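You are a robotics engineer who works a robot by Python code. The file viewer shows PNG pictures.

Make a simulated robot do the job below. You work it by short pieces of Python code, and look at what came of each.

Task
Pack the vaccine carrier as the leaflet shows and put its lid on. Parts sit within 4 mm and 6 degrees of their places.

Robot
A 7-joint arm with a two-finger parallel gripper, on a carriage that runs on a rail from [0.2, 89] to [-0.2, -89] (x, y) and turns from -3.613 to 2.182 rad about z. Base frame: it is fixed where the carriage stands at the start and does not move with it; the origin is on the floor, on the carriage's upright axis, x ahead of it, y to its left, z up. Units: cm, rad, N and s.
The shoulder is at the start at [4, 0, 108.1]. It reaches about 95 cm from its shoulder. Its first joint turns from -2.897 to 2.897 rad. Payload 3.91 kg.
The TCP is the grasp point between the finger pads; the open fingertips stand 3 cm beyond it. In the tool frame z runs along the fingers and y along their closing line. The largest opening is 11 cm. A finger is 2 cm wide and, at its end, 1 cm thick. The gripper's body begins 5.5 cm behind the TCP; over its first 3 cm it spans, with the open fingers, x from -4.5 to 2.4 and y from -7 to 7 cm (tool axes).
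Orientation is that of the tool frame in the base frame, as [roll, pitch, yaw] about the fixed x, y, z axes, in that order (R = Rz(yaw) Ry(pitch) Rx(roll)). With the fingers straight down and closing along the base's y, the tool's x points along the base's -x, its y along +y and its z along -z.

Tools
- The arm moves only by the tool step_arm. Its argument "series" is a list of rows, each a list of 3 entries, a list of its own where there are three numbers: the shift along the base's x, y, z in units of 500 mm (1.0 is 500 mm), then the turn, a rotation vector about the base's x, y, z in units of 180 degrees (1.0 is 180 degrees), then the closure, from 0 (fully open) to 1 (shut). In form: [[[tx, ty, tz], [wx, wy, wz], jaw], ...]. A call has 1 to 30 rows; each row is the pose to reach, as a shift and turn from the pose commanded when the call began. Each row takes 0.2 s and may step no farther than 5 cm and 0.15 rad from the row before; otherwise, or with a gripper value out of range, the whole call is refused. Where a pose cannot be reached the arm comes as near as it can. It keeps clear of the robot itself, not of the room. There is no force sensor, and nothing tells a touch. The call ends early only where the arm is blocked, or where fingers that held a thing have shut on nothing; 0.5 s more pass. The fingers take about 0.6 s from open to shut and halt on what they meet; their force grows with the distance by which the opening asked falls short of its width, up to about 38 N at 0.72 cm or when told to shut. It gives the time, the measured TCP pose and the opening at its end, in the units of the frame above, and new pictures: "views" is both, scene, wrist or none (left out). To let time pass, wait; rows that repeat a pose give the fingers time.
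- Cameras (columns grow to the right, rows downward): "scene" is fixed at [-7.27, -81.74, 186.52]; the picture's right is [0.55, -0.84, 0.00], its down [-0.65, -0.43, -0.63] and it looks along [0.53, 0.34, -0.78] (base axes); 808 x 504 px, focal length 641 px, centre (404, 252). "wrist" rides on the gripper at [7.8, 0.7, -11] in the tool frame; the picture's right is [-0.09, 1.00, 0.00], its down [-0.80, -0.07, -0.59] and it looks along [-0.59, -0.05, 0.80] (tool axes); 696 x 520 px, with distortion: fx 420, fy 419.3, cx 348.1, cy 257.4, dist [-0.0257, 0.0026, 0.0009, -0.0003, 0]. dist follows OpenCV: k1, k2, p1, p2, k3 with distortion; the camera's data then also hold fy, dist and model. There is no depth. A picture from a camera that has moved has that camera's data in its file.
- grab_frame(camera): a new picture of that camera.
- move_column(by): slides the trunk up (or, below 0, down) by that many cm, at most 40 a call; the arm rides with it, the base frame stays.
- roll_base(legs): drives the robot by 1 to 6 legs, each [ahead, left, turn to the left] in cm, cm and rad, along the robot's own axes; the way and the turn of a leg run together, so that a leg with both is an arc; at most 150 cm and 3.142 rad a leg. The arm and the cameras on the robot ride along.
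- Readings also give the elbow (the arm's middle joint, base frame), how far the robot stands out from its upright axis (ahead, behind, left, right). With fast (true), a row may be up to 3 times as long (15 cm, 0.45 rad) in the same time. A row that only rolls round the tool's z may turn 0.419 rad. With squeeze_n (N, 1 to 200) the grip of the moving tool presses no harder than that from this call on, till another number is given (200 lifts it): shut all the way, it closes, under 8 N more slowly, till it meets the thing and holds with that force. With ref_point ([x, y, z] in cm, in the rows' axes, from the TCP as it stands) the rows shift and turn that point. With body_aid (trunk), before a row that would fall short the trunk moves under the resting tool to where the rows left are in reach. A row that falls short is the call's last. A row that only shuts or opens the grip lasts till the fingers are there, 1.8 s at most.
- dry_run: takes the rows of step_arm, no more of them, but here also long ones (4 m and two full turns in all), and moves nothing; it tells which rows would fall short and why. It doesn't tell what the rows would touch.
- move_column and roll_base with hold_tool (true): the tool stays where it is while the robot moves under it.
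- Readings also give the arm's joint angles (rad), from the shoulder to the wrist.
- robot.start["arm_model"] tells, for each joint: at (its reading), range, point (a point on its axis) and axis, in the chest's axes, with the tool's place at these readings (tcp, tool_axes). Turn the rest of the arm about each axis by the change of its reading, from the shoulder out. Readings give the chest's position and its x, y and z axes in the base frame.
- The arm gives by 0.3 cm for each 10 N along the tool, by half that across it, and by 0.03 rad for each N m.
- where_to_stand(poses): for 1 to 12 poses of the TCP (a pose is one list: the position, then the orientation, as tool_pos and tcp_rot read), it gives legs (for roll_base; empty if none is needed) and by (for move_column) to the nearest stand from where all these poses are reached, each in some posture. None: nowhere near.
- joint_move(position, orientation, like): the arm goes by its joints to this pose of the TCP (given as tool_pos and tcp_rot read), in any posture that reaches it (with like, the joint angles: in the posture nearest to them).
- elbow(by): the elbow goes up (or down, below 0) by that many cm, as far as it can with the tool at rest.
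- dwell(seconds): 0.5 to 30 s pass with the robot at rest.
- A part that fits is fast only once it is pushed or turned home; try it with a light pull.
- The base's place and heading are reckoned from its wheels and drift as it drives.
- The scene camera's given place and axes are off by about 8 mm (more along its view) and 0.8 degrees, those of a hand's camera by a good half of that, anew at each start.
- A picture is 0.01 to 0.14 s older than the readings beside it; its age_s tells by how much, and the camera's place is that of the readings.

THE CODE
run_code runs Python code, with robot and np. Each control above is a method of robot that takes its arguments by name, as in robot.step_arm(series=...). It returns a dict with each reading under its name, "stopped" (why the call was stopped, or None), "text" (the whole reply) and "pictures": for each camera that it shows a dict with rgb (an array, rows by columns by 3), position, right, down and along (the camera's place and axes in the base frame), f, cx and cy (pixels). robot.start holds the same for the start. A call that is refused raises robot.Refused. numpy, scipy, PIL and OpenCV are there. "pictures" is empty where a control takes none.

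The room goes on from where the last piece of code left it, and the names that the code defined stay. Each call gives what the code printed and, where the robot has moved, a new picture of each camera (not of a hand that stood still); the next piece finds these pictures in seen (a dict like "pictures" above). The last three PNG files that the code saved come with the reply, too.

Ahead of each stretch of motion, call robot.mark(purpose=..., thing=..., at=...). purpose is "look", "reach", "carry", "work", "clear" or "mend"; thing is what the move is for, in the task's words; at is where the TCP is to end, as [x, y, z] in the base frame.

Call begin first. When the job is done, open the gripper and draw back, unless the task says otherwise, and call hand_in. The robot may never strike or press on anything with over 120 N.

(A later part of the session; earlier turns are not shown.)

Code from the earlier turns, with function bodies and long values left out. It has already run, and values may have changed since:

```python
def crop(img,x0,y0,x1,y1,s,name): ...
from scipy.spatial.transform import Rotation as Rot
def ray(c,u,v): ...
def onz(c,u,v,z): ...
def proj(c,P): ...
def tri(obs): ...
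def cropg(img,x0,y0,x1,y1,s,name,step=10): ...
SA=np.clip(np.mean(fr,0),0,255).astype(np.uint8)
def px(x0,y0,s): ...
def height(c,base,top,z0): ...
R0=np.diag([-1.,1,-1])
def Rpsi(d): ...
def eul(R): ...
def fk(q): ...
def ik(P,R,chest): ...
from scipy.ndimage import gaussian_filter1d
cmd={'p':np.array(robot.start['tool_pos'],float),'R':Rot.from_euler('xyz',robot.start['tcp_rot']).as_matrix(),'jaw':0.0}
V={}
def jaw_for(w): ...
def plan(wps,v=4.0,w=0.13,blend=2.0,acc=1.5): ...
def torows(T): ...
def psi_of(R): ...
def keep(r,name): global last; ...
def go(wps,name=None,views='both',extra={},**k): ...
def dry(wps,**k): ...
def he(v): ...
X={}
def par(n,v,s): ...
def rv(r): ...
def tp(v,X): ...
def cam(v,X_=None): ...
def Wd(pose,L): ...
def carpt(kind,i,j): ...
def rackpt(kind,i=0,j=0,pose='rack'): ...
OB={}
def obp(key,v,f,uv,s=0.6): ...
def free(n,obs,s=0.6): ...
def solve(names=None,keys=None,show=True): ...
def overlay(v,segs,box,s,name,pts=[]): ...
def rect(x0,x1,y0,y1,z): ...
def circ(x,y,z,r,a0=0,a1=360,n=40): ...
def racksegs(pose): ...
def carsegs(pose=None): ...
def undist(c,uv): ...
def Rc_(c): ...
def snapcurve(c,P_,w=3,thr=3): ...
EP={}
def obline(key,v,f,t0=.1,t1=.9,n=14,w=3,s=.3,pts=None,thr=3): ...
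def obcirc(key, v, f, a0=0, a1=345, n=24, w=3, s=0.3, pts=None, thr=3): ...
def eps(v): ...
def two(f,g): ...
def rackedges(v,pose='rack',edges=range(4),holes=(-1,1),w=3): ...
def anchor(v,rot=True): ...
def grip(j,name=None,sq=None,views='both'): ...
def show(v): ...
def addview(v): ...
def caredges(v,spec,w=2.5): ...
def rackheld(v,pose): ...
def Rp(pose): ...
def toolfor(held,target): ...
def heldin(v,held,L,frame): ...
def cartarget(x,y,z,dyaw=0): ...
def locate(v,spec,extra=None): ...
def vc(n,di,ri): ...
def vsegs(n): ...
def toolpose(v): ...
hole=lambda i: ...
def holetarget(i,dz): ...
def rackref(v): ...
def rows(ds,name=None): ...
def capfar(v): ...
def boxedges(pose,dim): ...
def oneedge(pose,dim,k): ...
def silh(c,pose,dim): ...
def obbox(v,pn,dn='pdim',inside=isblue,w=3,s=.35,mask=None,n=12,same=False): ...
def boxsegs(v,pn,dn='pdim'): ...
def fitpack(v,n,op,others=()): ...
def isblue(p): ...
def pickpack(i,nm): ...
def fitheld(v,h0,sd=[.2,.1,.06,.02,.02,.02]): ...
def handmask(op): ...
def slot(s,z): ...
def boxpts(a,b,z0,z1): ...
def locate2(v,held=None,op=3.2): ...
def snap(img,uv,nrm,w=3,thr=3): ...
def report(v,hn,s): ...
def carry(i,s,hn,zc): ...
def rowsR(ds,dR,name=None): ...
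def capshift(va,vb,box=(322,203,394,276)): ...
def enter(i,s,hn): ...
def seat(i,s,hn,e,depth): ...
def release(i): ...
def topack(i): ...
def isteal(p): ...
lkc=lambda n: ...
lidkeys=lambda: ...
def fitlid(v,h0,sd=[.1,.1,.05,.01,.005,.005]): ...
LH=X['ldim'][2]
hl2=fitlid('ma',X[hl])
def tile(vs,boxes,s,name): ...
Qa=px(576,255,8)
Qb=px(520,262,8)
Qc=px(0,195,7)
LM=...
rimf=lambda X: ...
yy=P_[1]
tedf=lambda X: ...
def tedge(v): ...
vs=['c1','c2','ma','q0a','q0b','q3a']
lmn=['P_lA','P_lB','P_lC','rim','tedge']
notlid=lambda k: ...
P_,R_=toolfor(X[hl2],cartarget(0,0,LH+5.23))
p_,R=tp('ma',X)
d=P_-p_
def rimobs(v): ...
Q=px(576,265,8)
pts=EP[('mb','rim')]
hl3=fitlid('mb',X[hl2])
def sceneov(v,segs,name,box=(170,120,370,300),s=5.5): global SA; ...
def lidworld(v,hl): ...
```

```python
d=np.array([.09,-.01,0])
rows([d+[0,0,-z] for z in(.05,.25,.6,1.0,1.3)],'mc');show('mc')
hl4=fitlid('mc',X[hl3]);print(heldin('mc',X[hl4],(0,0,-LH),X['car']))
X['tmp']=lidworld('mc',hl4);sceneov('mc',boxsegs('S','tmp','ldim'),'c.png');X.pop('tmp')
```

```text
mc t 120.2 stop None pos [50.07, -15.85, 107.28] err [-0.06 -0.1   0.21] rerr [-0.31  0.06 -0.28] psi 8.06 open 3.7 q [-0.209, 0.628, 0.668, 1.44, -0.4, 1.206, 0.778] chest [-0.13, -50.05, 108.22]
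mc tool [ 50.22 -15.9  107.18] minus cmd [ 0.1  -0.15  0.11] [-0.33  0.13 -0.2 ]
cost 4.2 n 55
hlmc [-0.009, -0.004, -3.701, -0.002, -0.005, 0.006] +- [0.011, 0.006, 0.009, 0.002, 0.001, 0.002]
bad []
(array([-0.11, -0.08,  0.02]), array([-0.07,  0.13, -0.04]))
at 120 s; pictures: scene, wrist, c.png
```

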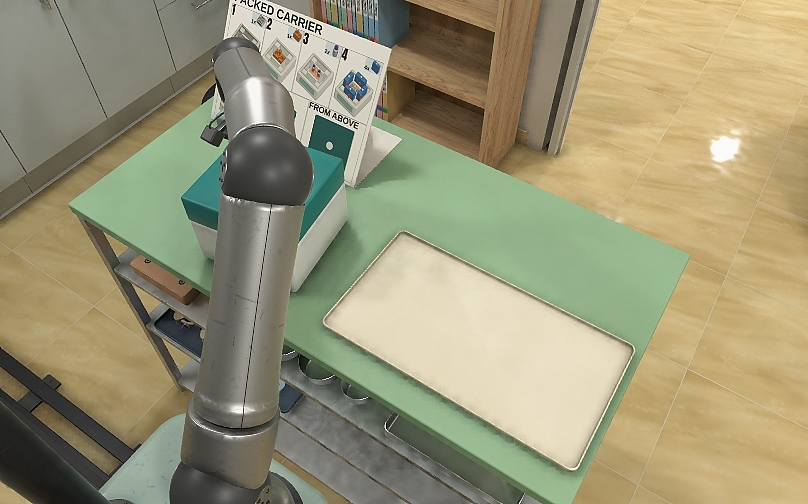

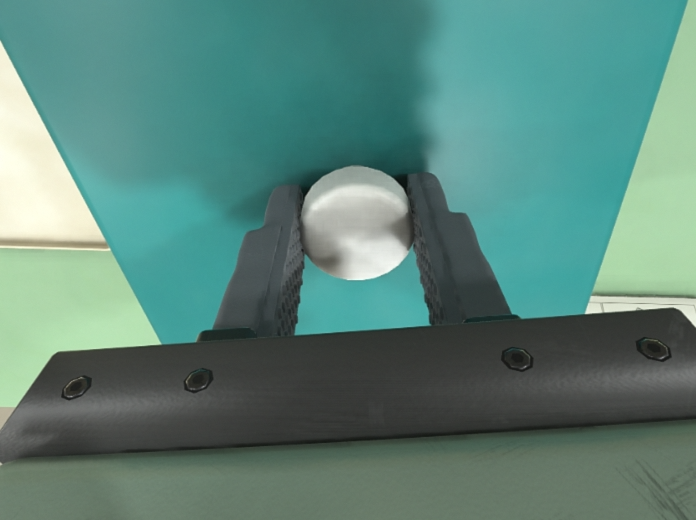

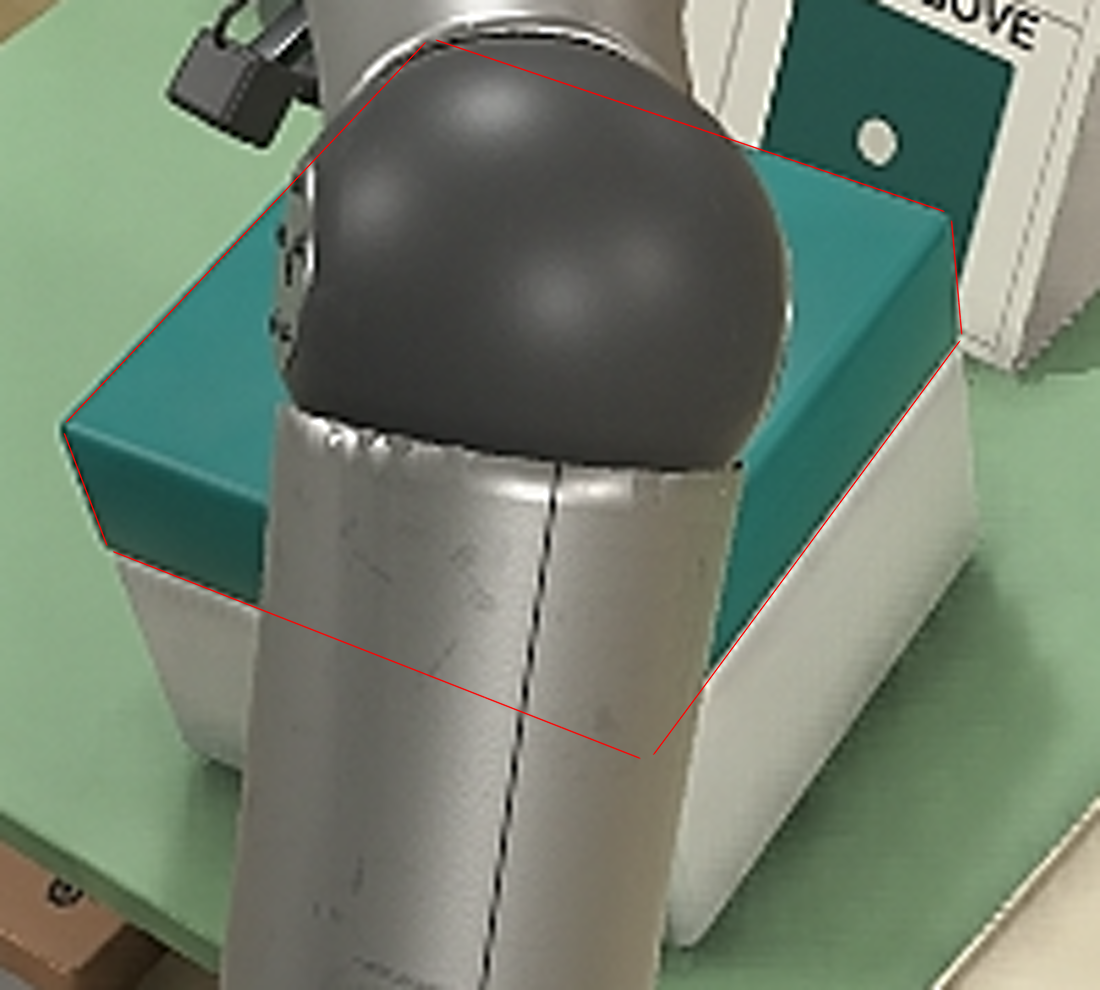

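```python
def rimrow(v):
    im=V[v]['wrist']['rgb'].astype(float).mean(2);out=[]
    for x0,x1,y0,y1 in((20,80,235,256),(610,680,285,303)):
        pr=gaussian_filter1d(im[y0:y1,x0:x1].mean(1),.8);g=np.gradient(pr);i=1+np.argmax(g[1:-1]);out.append(y0+i+.5*(g[i-1]-g[i+1])/(g[i-1]-2*g[i]+g[i+1]))
    return np.array(out)
robot.mark(purpose='work',thing='lid',at=[50.25,-15.85,107.1])
rows([(0,0,-.25),(0,0,-.6),(0,0,-.85)],'md');show('md')
hl5=fitlid('md',X[hl4],[.1,.1,.3,.01,.01,.01]);print(heldin('md',X[hl5],(0,0,-LH),X['car']))
print([rimrow(v) for v in('mb','mc','md')])
X['tmp']=lidworld('md',hl5);sceneov('md',boxsegs('S','tmp','ldim'),'c.png');X.pop('tmp')
```

```text
md t 121.0 stop None pos [50.06, -15.86, 107.28] err [-0.07 -0.11  1.06] rerr [-0.22 -0.1  -0.33] psi 8.00 open 3.7 q [-0.211, 0.63, 0.665, 1.44, -0.401, 1.203, 0.78] chest [-0.24, -50.2, 108.21]
md tool [ 50.14 -15.89 107.21] minus cmd [ 0.01 -0.14  0.99] [-0.25 -0.11 -0.26]
cost 5.7 n 55
hlmd [-0.022, -0.002, -3.702, -0.002, -0.005, 0.01] +- [0.011, 0.006, 0.009, 0.002, 0.001, 0.002]
bad []
(array([-0.19, -0.06,  0.05]), array([-0.05,  0.12, -0.1 ]))
[array([238.59, 290.29]), array([246.03, 296.83]), array([245.16, 295.77])]
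at 121 s; pictures: scene, wrist, c.png
```

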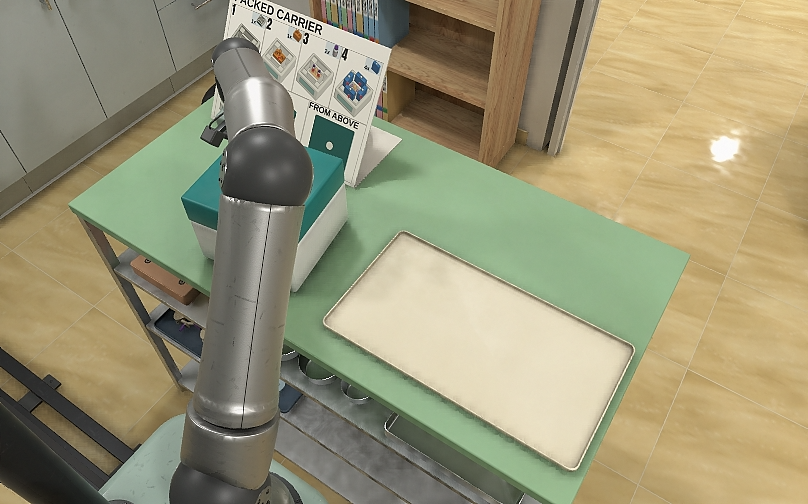

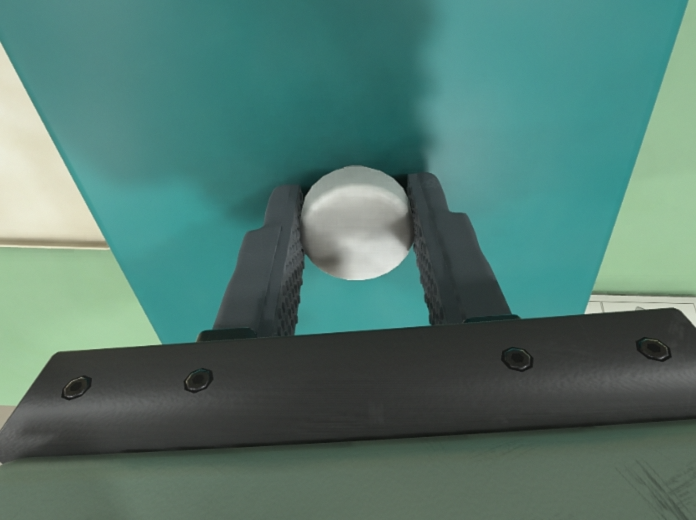

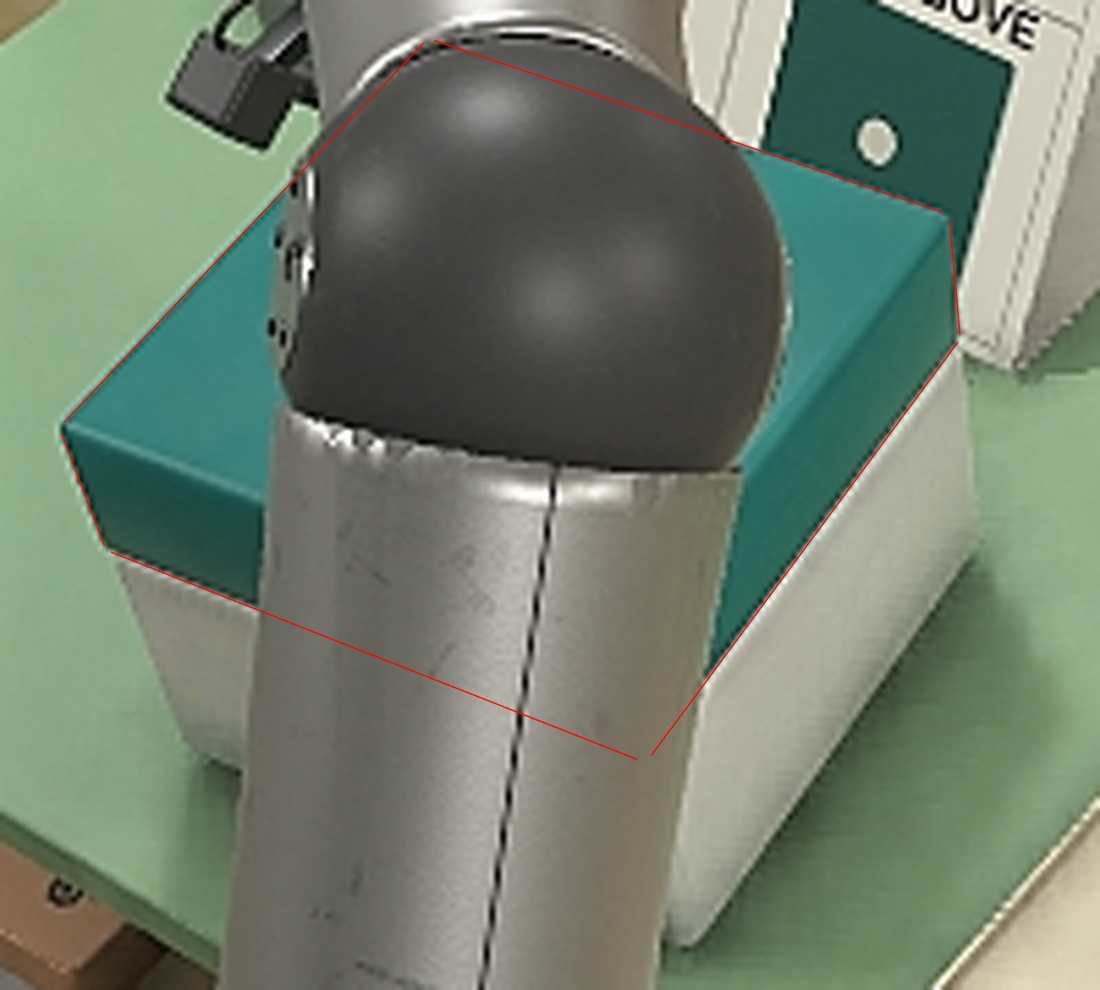

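```python
robot.mark(purpose='work',thing='lid',at=[50.25,-15.85,107.5])
rows([(0,0,.45),(0,0,1.0),(0,0,1.38)],'me');show('me')
hl6=fitlid('me',X[hl4],[.1,.1,.3,.01,.01,.01]);print(heldin('me',X[hl6],(0,0,-LH),X['car']))
print([rimrow(v) for v in('mc','md','me')])
X['tmp']=lidworld('mc',hl4);sceneov('me',boxsegs('S','tmp','ldim'),'c.png');X.pop('tmp')
```

```text
me t 121.9 stop None pos [50.21, -15.81, 107.69] err [ 0.08 -0.06  0.09] rerr [-0.31  0.12 -0.33] psi 8.00 open 3.7 q [-0.213, 0.625, 0.665, 1.428, -0.394, 1.216, 0.775] chest [-0.07, -50.09, 108.23]
me tool [ 50.34 -15.82 107.69] minus cmd [ 0.21 -0.07  0.09] [-0.35  0.08 -0.26]
cost 5.3 n 55
hlme [-0.014, -0.002, -3.699, -0.002, -0.005, 0.007] +- [0.011, 0.006, 0.009, 0.002, 0.001, 0.002]
bad []
(array([ 0.01, -0.03,  0.53]), array([-0.1 ,  0.12, -0.09]))
[array([246.03, 296.83]), array([245.16, 295.77]), array([242.86, 293.33])]
at 122 s; pictures: scene, wrist, c.png
```

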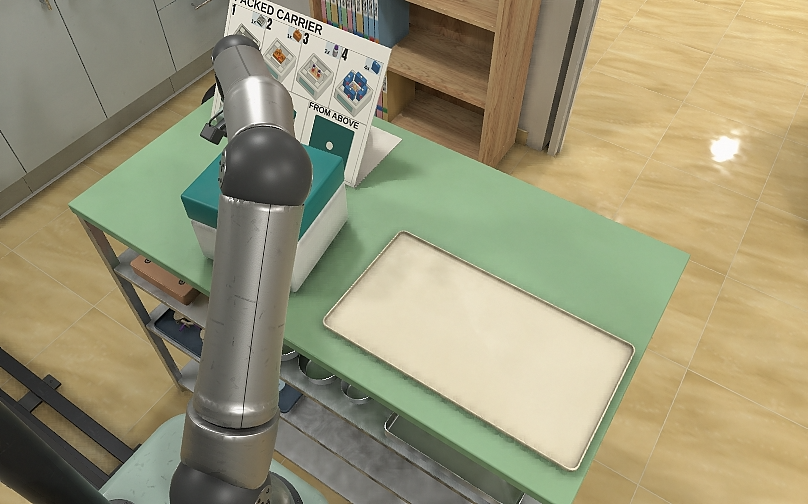

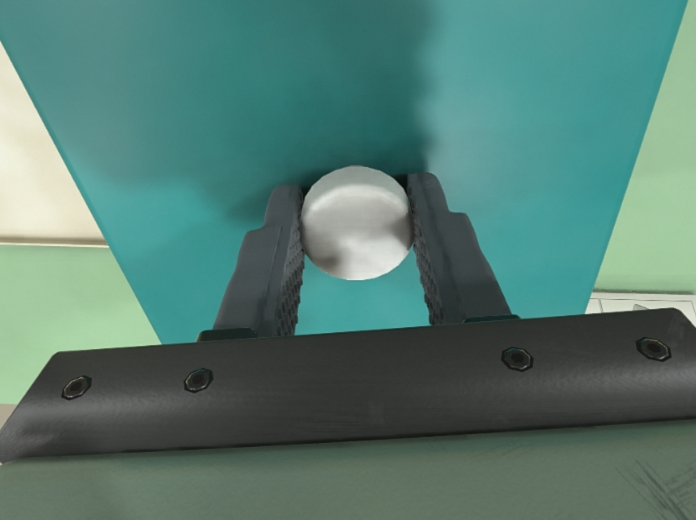

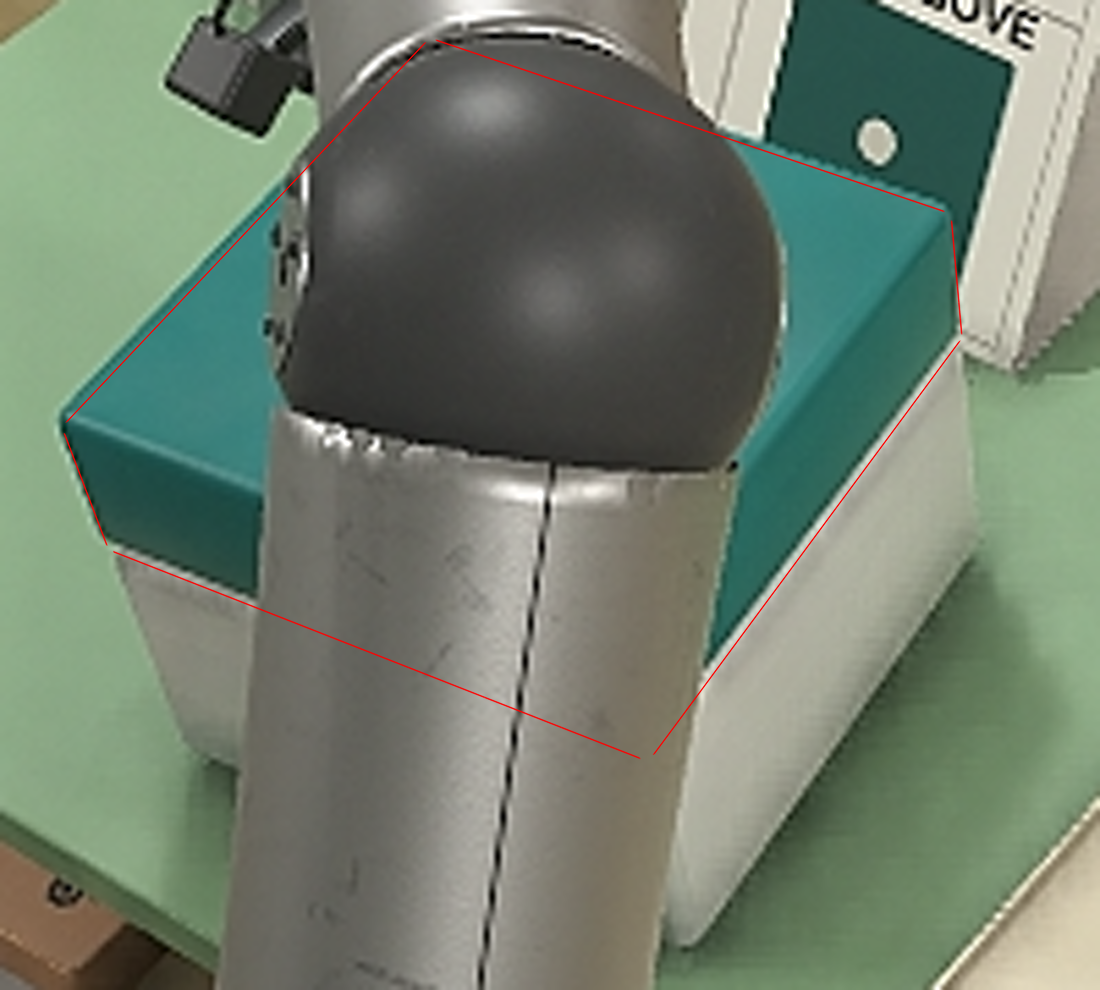

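```python
def iswhite(p): p=p.astype(float);return (p[1]<p[0]*1.1+3)&(p[1]<p[2]*1.16+3)&(p[0]<p[2]*1.15+3)&(p[2]<p[0]*1.12)&(p.sum()>250)
par('cout',X['car'],[.02,.02,1,.002]);par('codim',[10.6,10.6,11.5,.5],[.5,.5,1,.2])
CV={'S':0,'c0':11,'c1':2.1,'c2':2.1,'d1':2.1,'d2':2.1,'e1':2.1,'q0a':3.2,'q0c':3.2,'q1a':3.2,'q1c':3.2,'q2a':3.2,'q2c':3.2,'q3a':3.2,'q3c':3.2}
def notgreen(v):
    im=cam(v)['rgb'].astype(float);return (~((im[...,1]>im[...,0]*1.12)&(im[...,1]>im[...,2]*1.15))).astype(np.uint8)
for w in(8,4,2.5):
    for v in CV: obbox(v,'cout','codim',iswhite,w=w if v!='S' else min(w,3),mask=notgreen(v),n=20)
    solve(['cout','codim'],[k for k in OB if isinstance(k[1],tuple) and k[1][:2]==('bx','cout')],show=w<3)
print(X['car'])
overlay('c0',boxsegs('c0','cout','codim')+[Wd(X['car'],s) for s in rect(-8.95,8.95,-8.95,8.95,0)[3:]+rect(-8.95,8.95,-8.95,8.95,.8)[3:]],(140,0,520,330),3,'a.png',[q for k in EP if k[0]=='c0' and k in OB and 'cout' in str(k) for q in EP[k]])
overlay('e1',[np.linspace(*Wd(X['car'],s),30) for s in rect(-8.95,8.95,-8.95,8.95,0)[3:]+rect(-8.95,8.95,-8.95,8.95,.8)],(0,0,200,130),6,'b.png')
# heights of the packs standing in the carrier
for s,v in(('L','q3a'),('F','q2a'),('N','q3c')):
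    par('in'+s,slot(s,3.1),[.15,.15,.5,.02])
    for w in(6,2.5): obbox(v,'in'+s,w=w,mask=handmask(3.2));solve(['in'+s],[k for k in OB if isinstance(k[1],tuple) and k[1][:2]==('bx','in'+s) and not(k[1][2][0]<2 and k[1][2][2]<0)],show=False)
    print(s,(X['in'+s][:3]-slot(s,0)[:3])@Rp(slot(s,0)))
```

```text
cost 41.5 n 514
cout [50.32, -15.803, 97.258, 0.14] +- [0.004, 0.003, 0.032, 0.0]
codim [10.671, 10.674, 10.824, 0.662] +- [0.008, 0.008, 0.085, 0.06]
bad [(('q3a', ('bx', 'cout', (1, 1, 1))), 4.4)]
[ 50.32 -15.8   97.33   0.14]
L [0.23 0.   2.94]
F [-0.01  0.13  3.18]
N [-0.01 -0.07  3.24]
at 122 s; pictures: a.png, b.png
```

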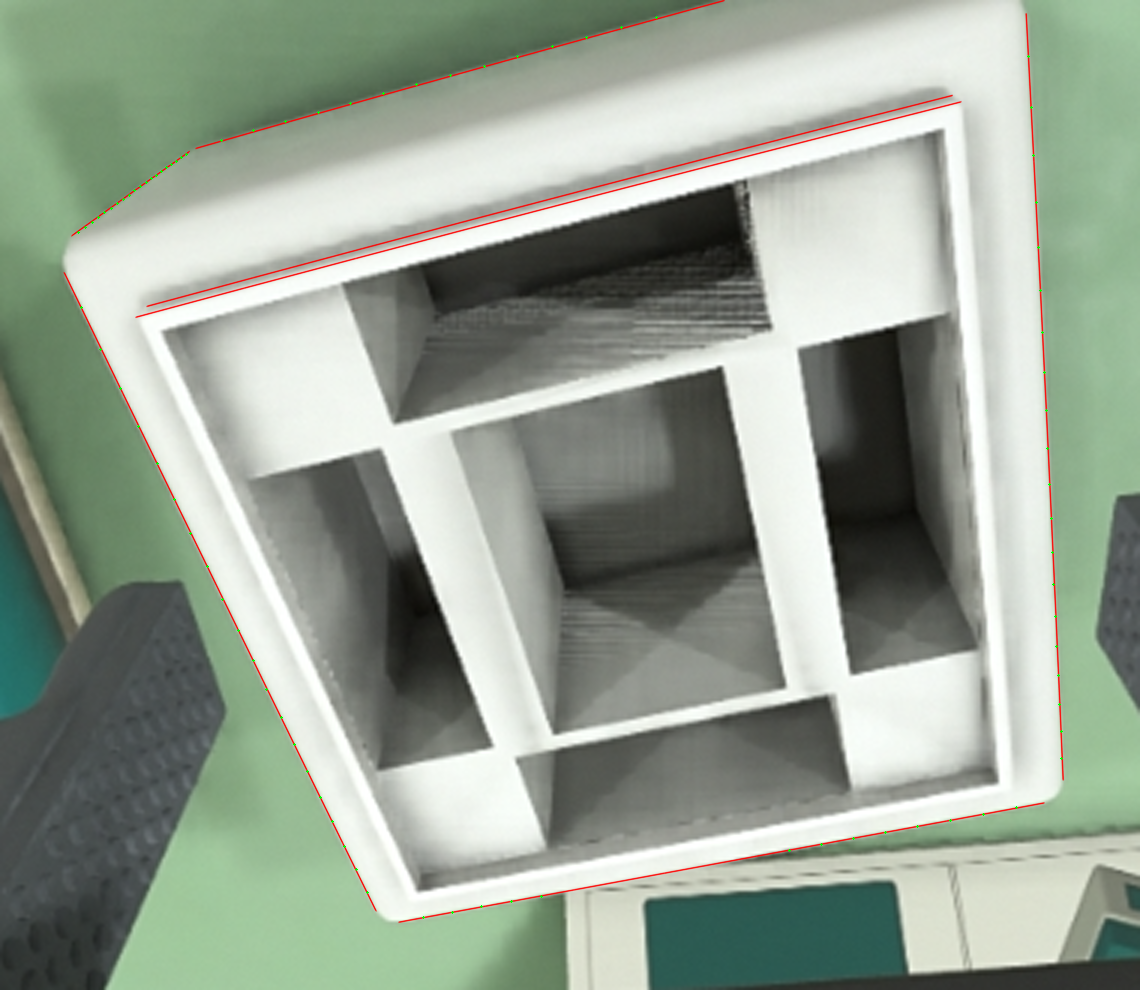

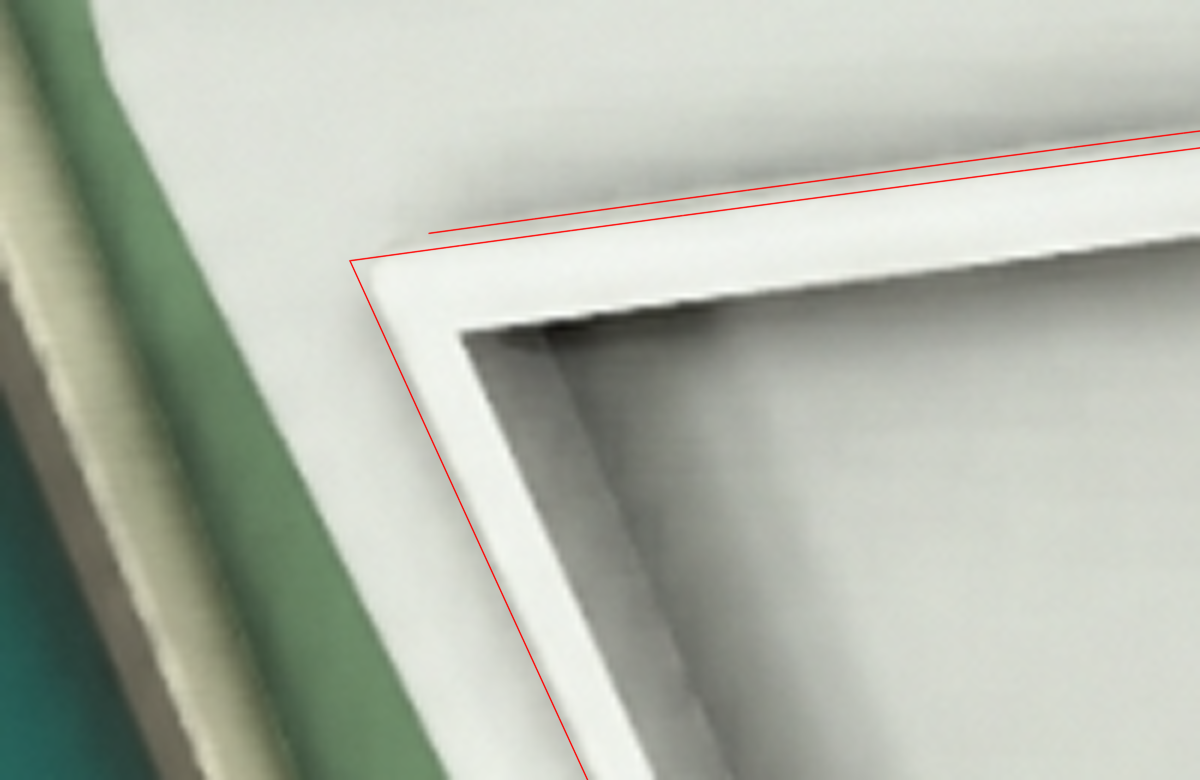

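```python
robot.mark(purpose='work',thing='lid',at=[50.32,-15.8,107.2])
rows([(0,.02,z) for z in(.3,.6,.35,-.1,-.55,-1.1,-1.6,-2.0)],'mf');show('mf')
hl7=fitlid('mf',X[hl4],[.1,.1,.3,.01,.01,.01]);print(heldin('mf',X[hl7],(0,0,-LH),X['car']))
print([rimrow(v) for v in('mc','md','me','mf')])
X['tmp']=lidworld('mc',hl4);sceneov('mf',boxsegs('S','tmp','ldim'),'b.png')
rows([(0,0,.6),(0,0,1.4),(0,0,1.88)],'mg');show('mg')
hl8=fitlid('mg',X[hl7],[.1,.1,.3,.01,.01,.01]);print(heldin('mg',X[hl8],(0,0,-LH),X['car']),rimrow('mg'))
sceneov('mg',boxsegs('S','tmp','ldim'),'c.png');X.pop('tmp')
```

```text
mf t 123.9 stop None pos [50.13, -15.79, 107.32] err [ 0.   -0.06  1.72] rerr [ 0.01 -0.53 -0.33] psi 8.00 open 3.7 q [-0.218, 0.628, 0.656, 1.44, -0.398, 1.194, 0.778] chest [-0.26, -50.26, 108.2]
mf tool [ 50.27 -15.82 107.25] minus cmd [ 0.14 -0.09  1.65] [-0.02 -0.54 -0.27]
cost 7.8 n 54
hlmf [-0.043, -0.008, -3.693, -0.002, -0.007, 0.017] +- [0.012, 0.006, 0.009, 0.002, 0.001, 0.002]
bad []
(array([-0.04,  0.01,  0.09]), array([ 0.02,  0.03, -0.12]))
[array([246.03, 296.83]), array([245.16, 295.77]), array([242.86, 293.33]), array([243.76, 292.99])]
mg t 124.9 stop None pos [50.07, -15.65, 107.65] err [-0.06  0.08  0.17] rerr [-0.31  0.12 -0.33] psi 8.00 open 3.7 q [-0.218, 0.623, 0.654, 1.429, -0.389, 1.215, 0.771] chest [-0.07, -50.05, 108.16]
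mg tool [ 50.21 -15.72 107.57] minus cmd [0.08 0.02 0.09] [-0.31  0.14 -0.26]
cost 7.5 n 55
hlmg [-0.017, -0.013, -3.688, -0.002, -0.008, 0.008] +- [0.011, 0.006, 0.009, 0.002, 0.001, 0.002]
bad [(('T:mg', 'lidk3'), 2.7)]
(array([-0.13,  0.07,  0.42]), array([-0.27,  0.24, -0.11])) [243.64 294.48]
at 125 s; pictures: scene, wrist, b.png, c.png
```

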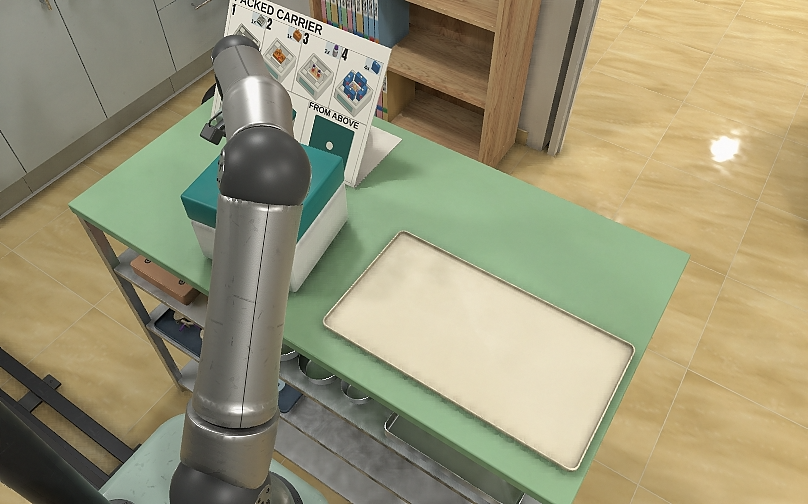

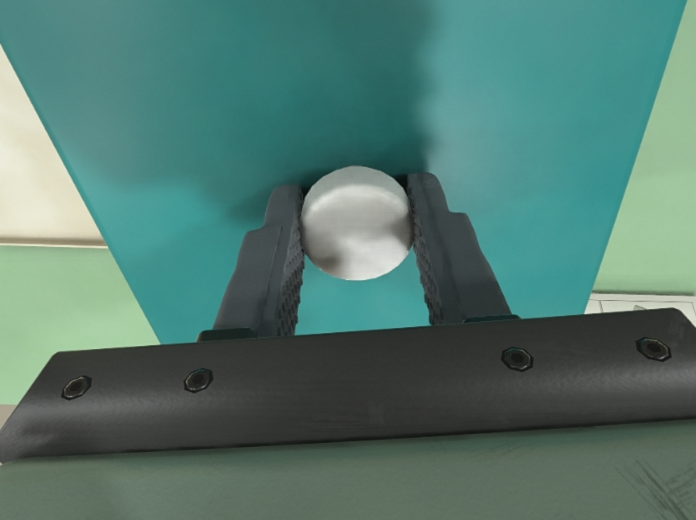

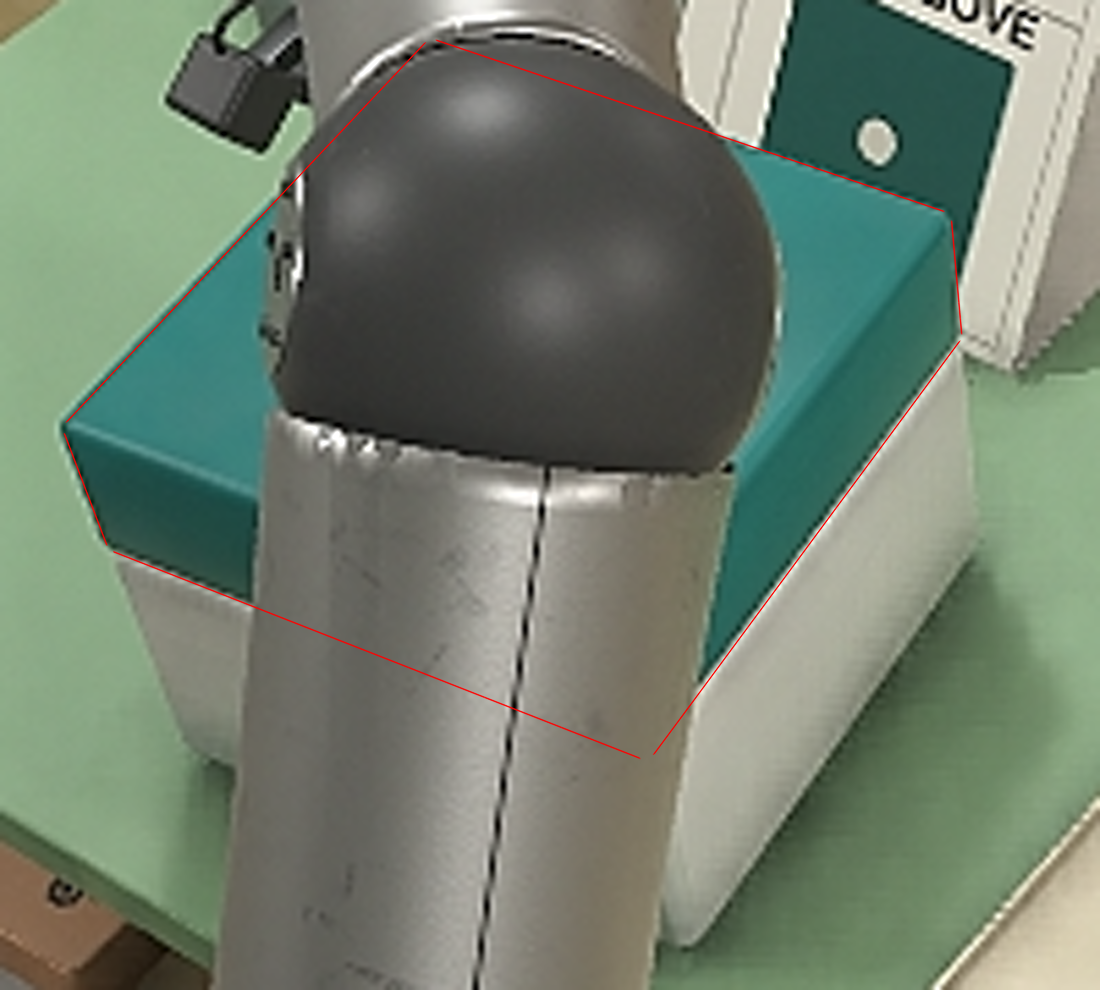

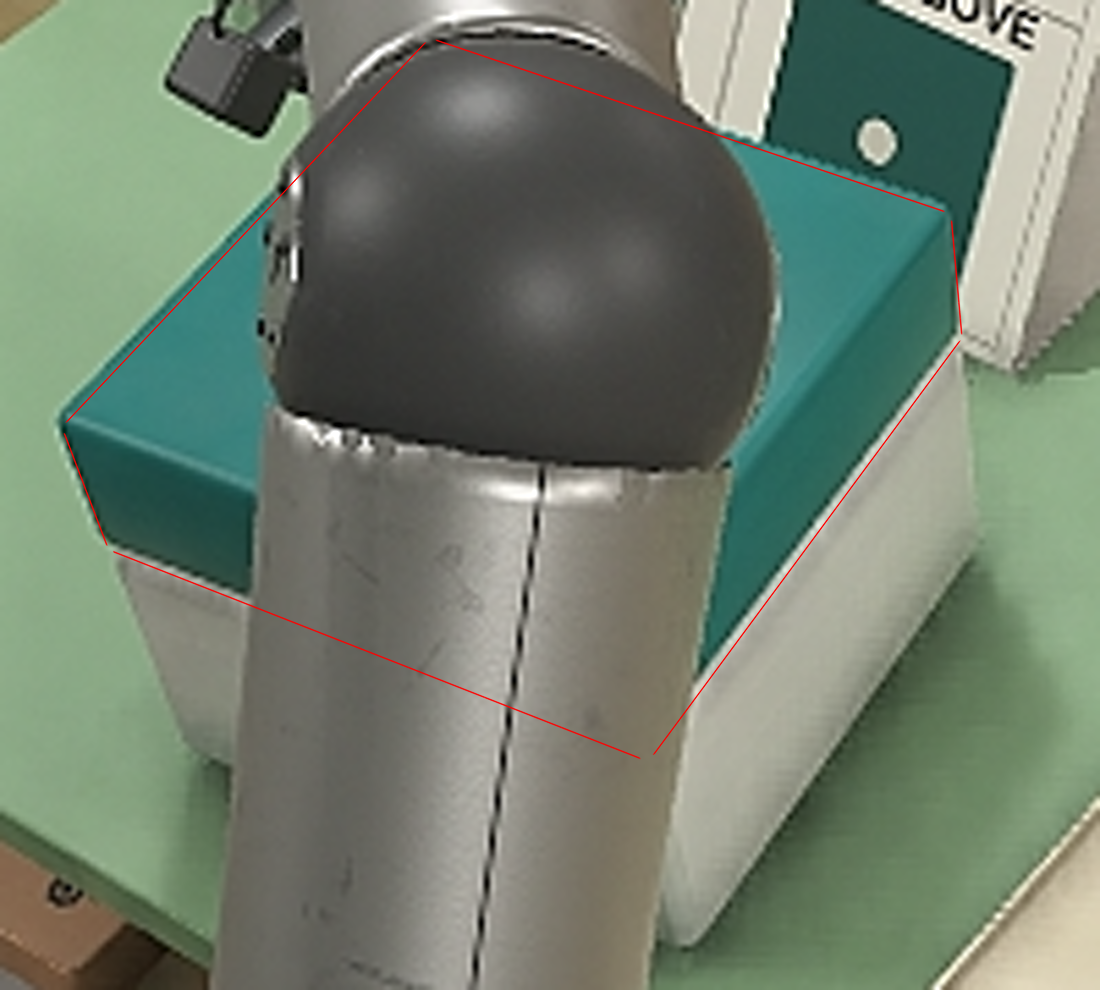

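```python
robot.mark(purpose='carry',thing='lid',at=[50.3,-15.8,107.2])
rows([(.03,-.02,-.25),(.03,-.02,-.55)],'mh');show('mh')
robot.mark(purpose='clear',thing='lid',at=[42,-19,121])
grip(jaw_for(6),'mi')
c=cmd['p'].copy()
go([(c+[0,0,7],None,jaw_for(8)),([42,-19,121],None,0.0)],'fin',blend=2.5);show('fin')
par('lidf',np.r_[cartarget(0,0,LH),0,0],[.5,.5,.5,.05,.03,.03])
keepSA=SA;SA=V['fin']['scene']['rgb']
for w in(5,2.5):
    obbox('fin','lidf','ldim',isteal,w=w,mask=handmask(11),n=20);obcirc('lidkf','fin',lkc('lidf'),-70,70,14,w=w)
    obbox('S','lidf','ldim',isteal,w=2.5,n=24)
    obbox('fin','cout','codim',iswhite,w=w,mask=notgreen('fin'),n=20)
    solve(['lidf','n_fin'],[k for k in OB if k[0]=='fin' or 'lidf' in str(k[1])],show=w<3)
SA=keepSA
print('lid vs place',(X['lidf'][:3]-cartarget(0,0,LH)[:3])@Rp(X['car']),np.degrees(X['lidf'][3:]-[X['car'][3],0,0]))
cropg(V['fin']['scene']['rgb'],170,110,370,300,5,'c.png',5)
```

```text
mh t 125.4 stop None pos [50.03, -15.81, 107.27] err [-0.13 -0.06  0.34] rerr [-0.01 -0.01 -0.27] psi 8.06 open 3.7 q [-0.201, 0.634, 0.682, 1.436, -0.408, 1.206, 0.784] chest [-0.08, -50.09, 108.18]
mh tool [ 50.25 -15.93 107.23] minus cmd [ 0.09 -0.17  0.3 ] [-0.06  0.   -0.28]
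mi t 126.0 stop None pos [50.16, -15.87, 107.0] err [ 0.   -0.12  0.07] rerr [-0.01 -0.01 -0.27] psi 8.06 open 5.97 q [-0.201, 0.635, 0.681, 1.442, -0.408, 1.199, 0.785] chest [-0.08, -50.06, 108.16]
fin t 127.9 stop None pos [41.75, -18.86, 121.21] err [-0.25  0.14  0.21] rerr [-0.05  0.27 -0.27] psi 8.06 open 10.79 q [-0.108, 0.307, 0.75, 1.497, -0.206, 1.412, 0.721] chest [-0.07, -50.06, 108.17]
fin tool [ 41.87 -19.01 121.14] minus cmd [-0.13 -0.01  0.14] [-0.06  0.24 -0.24]
cost 18.6 n 219
lidf [50.268, -15.83, 103.529, 0.138, -0.0, 0.004] +- [0.021, 0.023, 0.038, 0.002, 0.003, 0.002]
bad [(('S', ('bx', 'lidf', (1, 1, 1))), 2.6)]
lid vs place [-0.05 -0.02  0.07] [-0.11 -0.02  0.22]
at 128 s; pictures: scene, wrist, c.png
```

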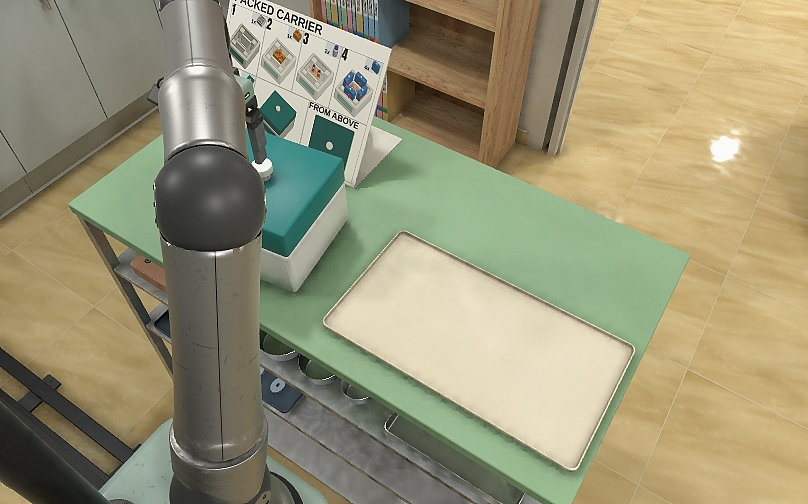

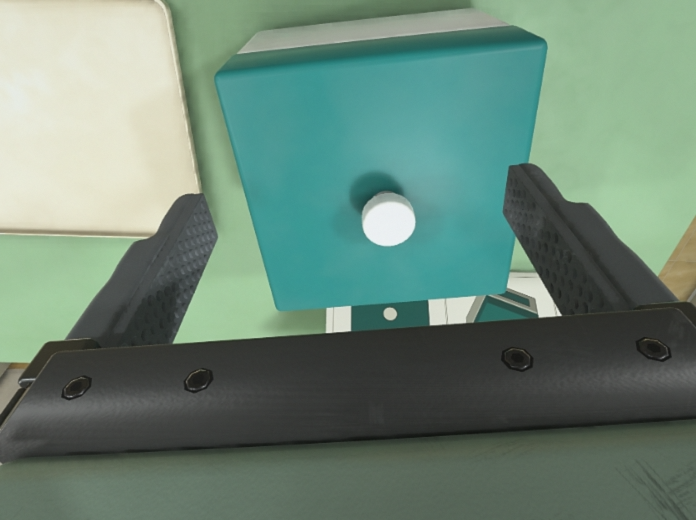

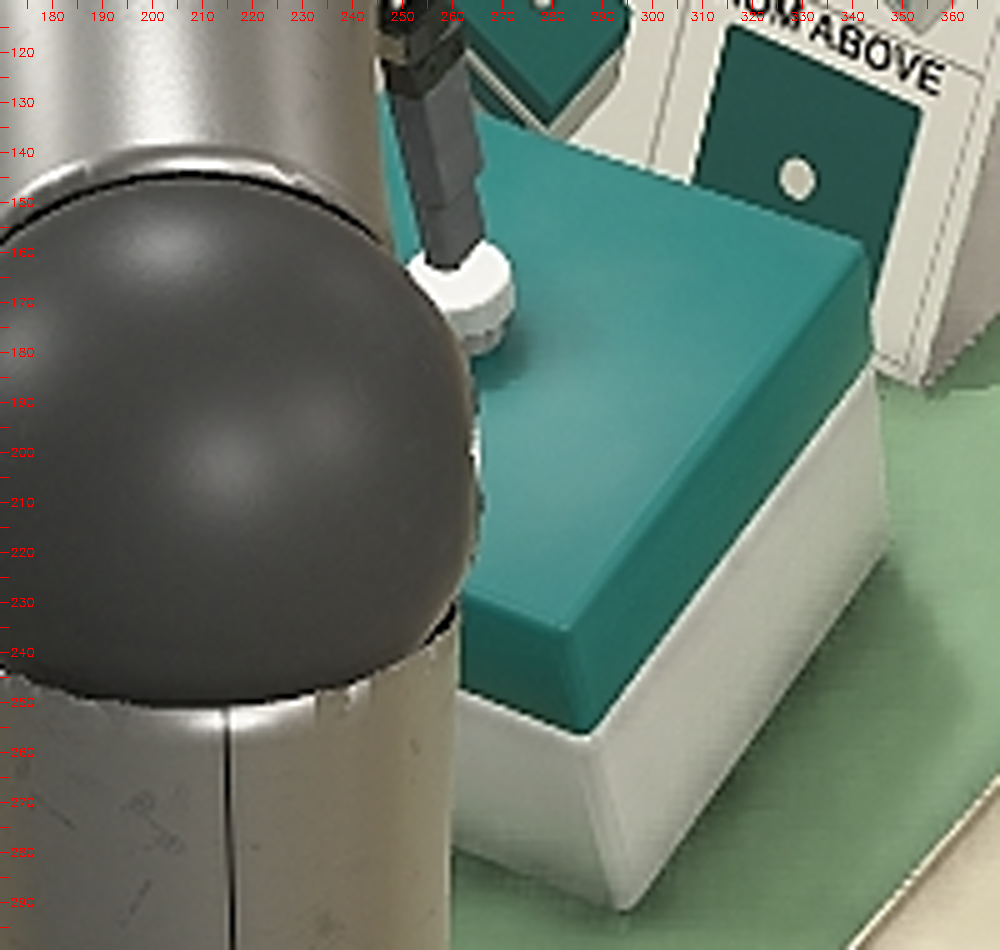

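Request:
hand_in()

```text
Handed in.
```

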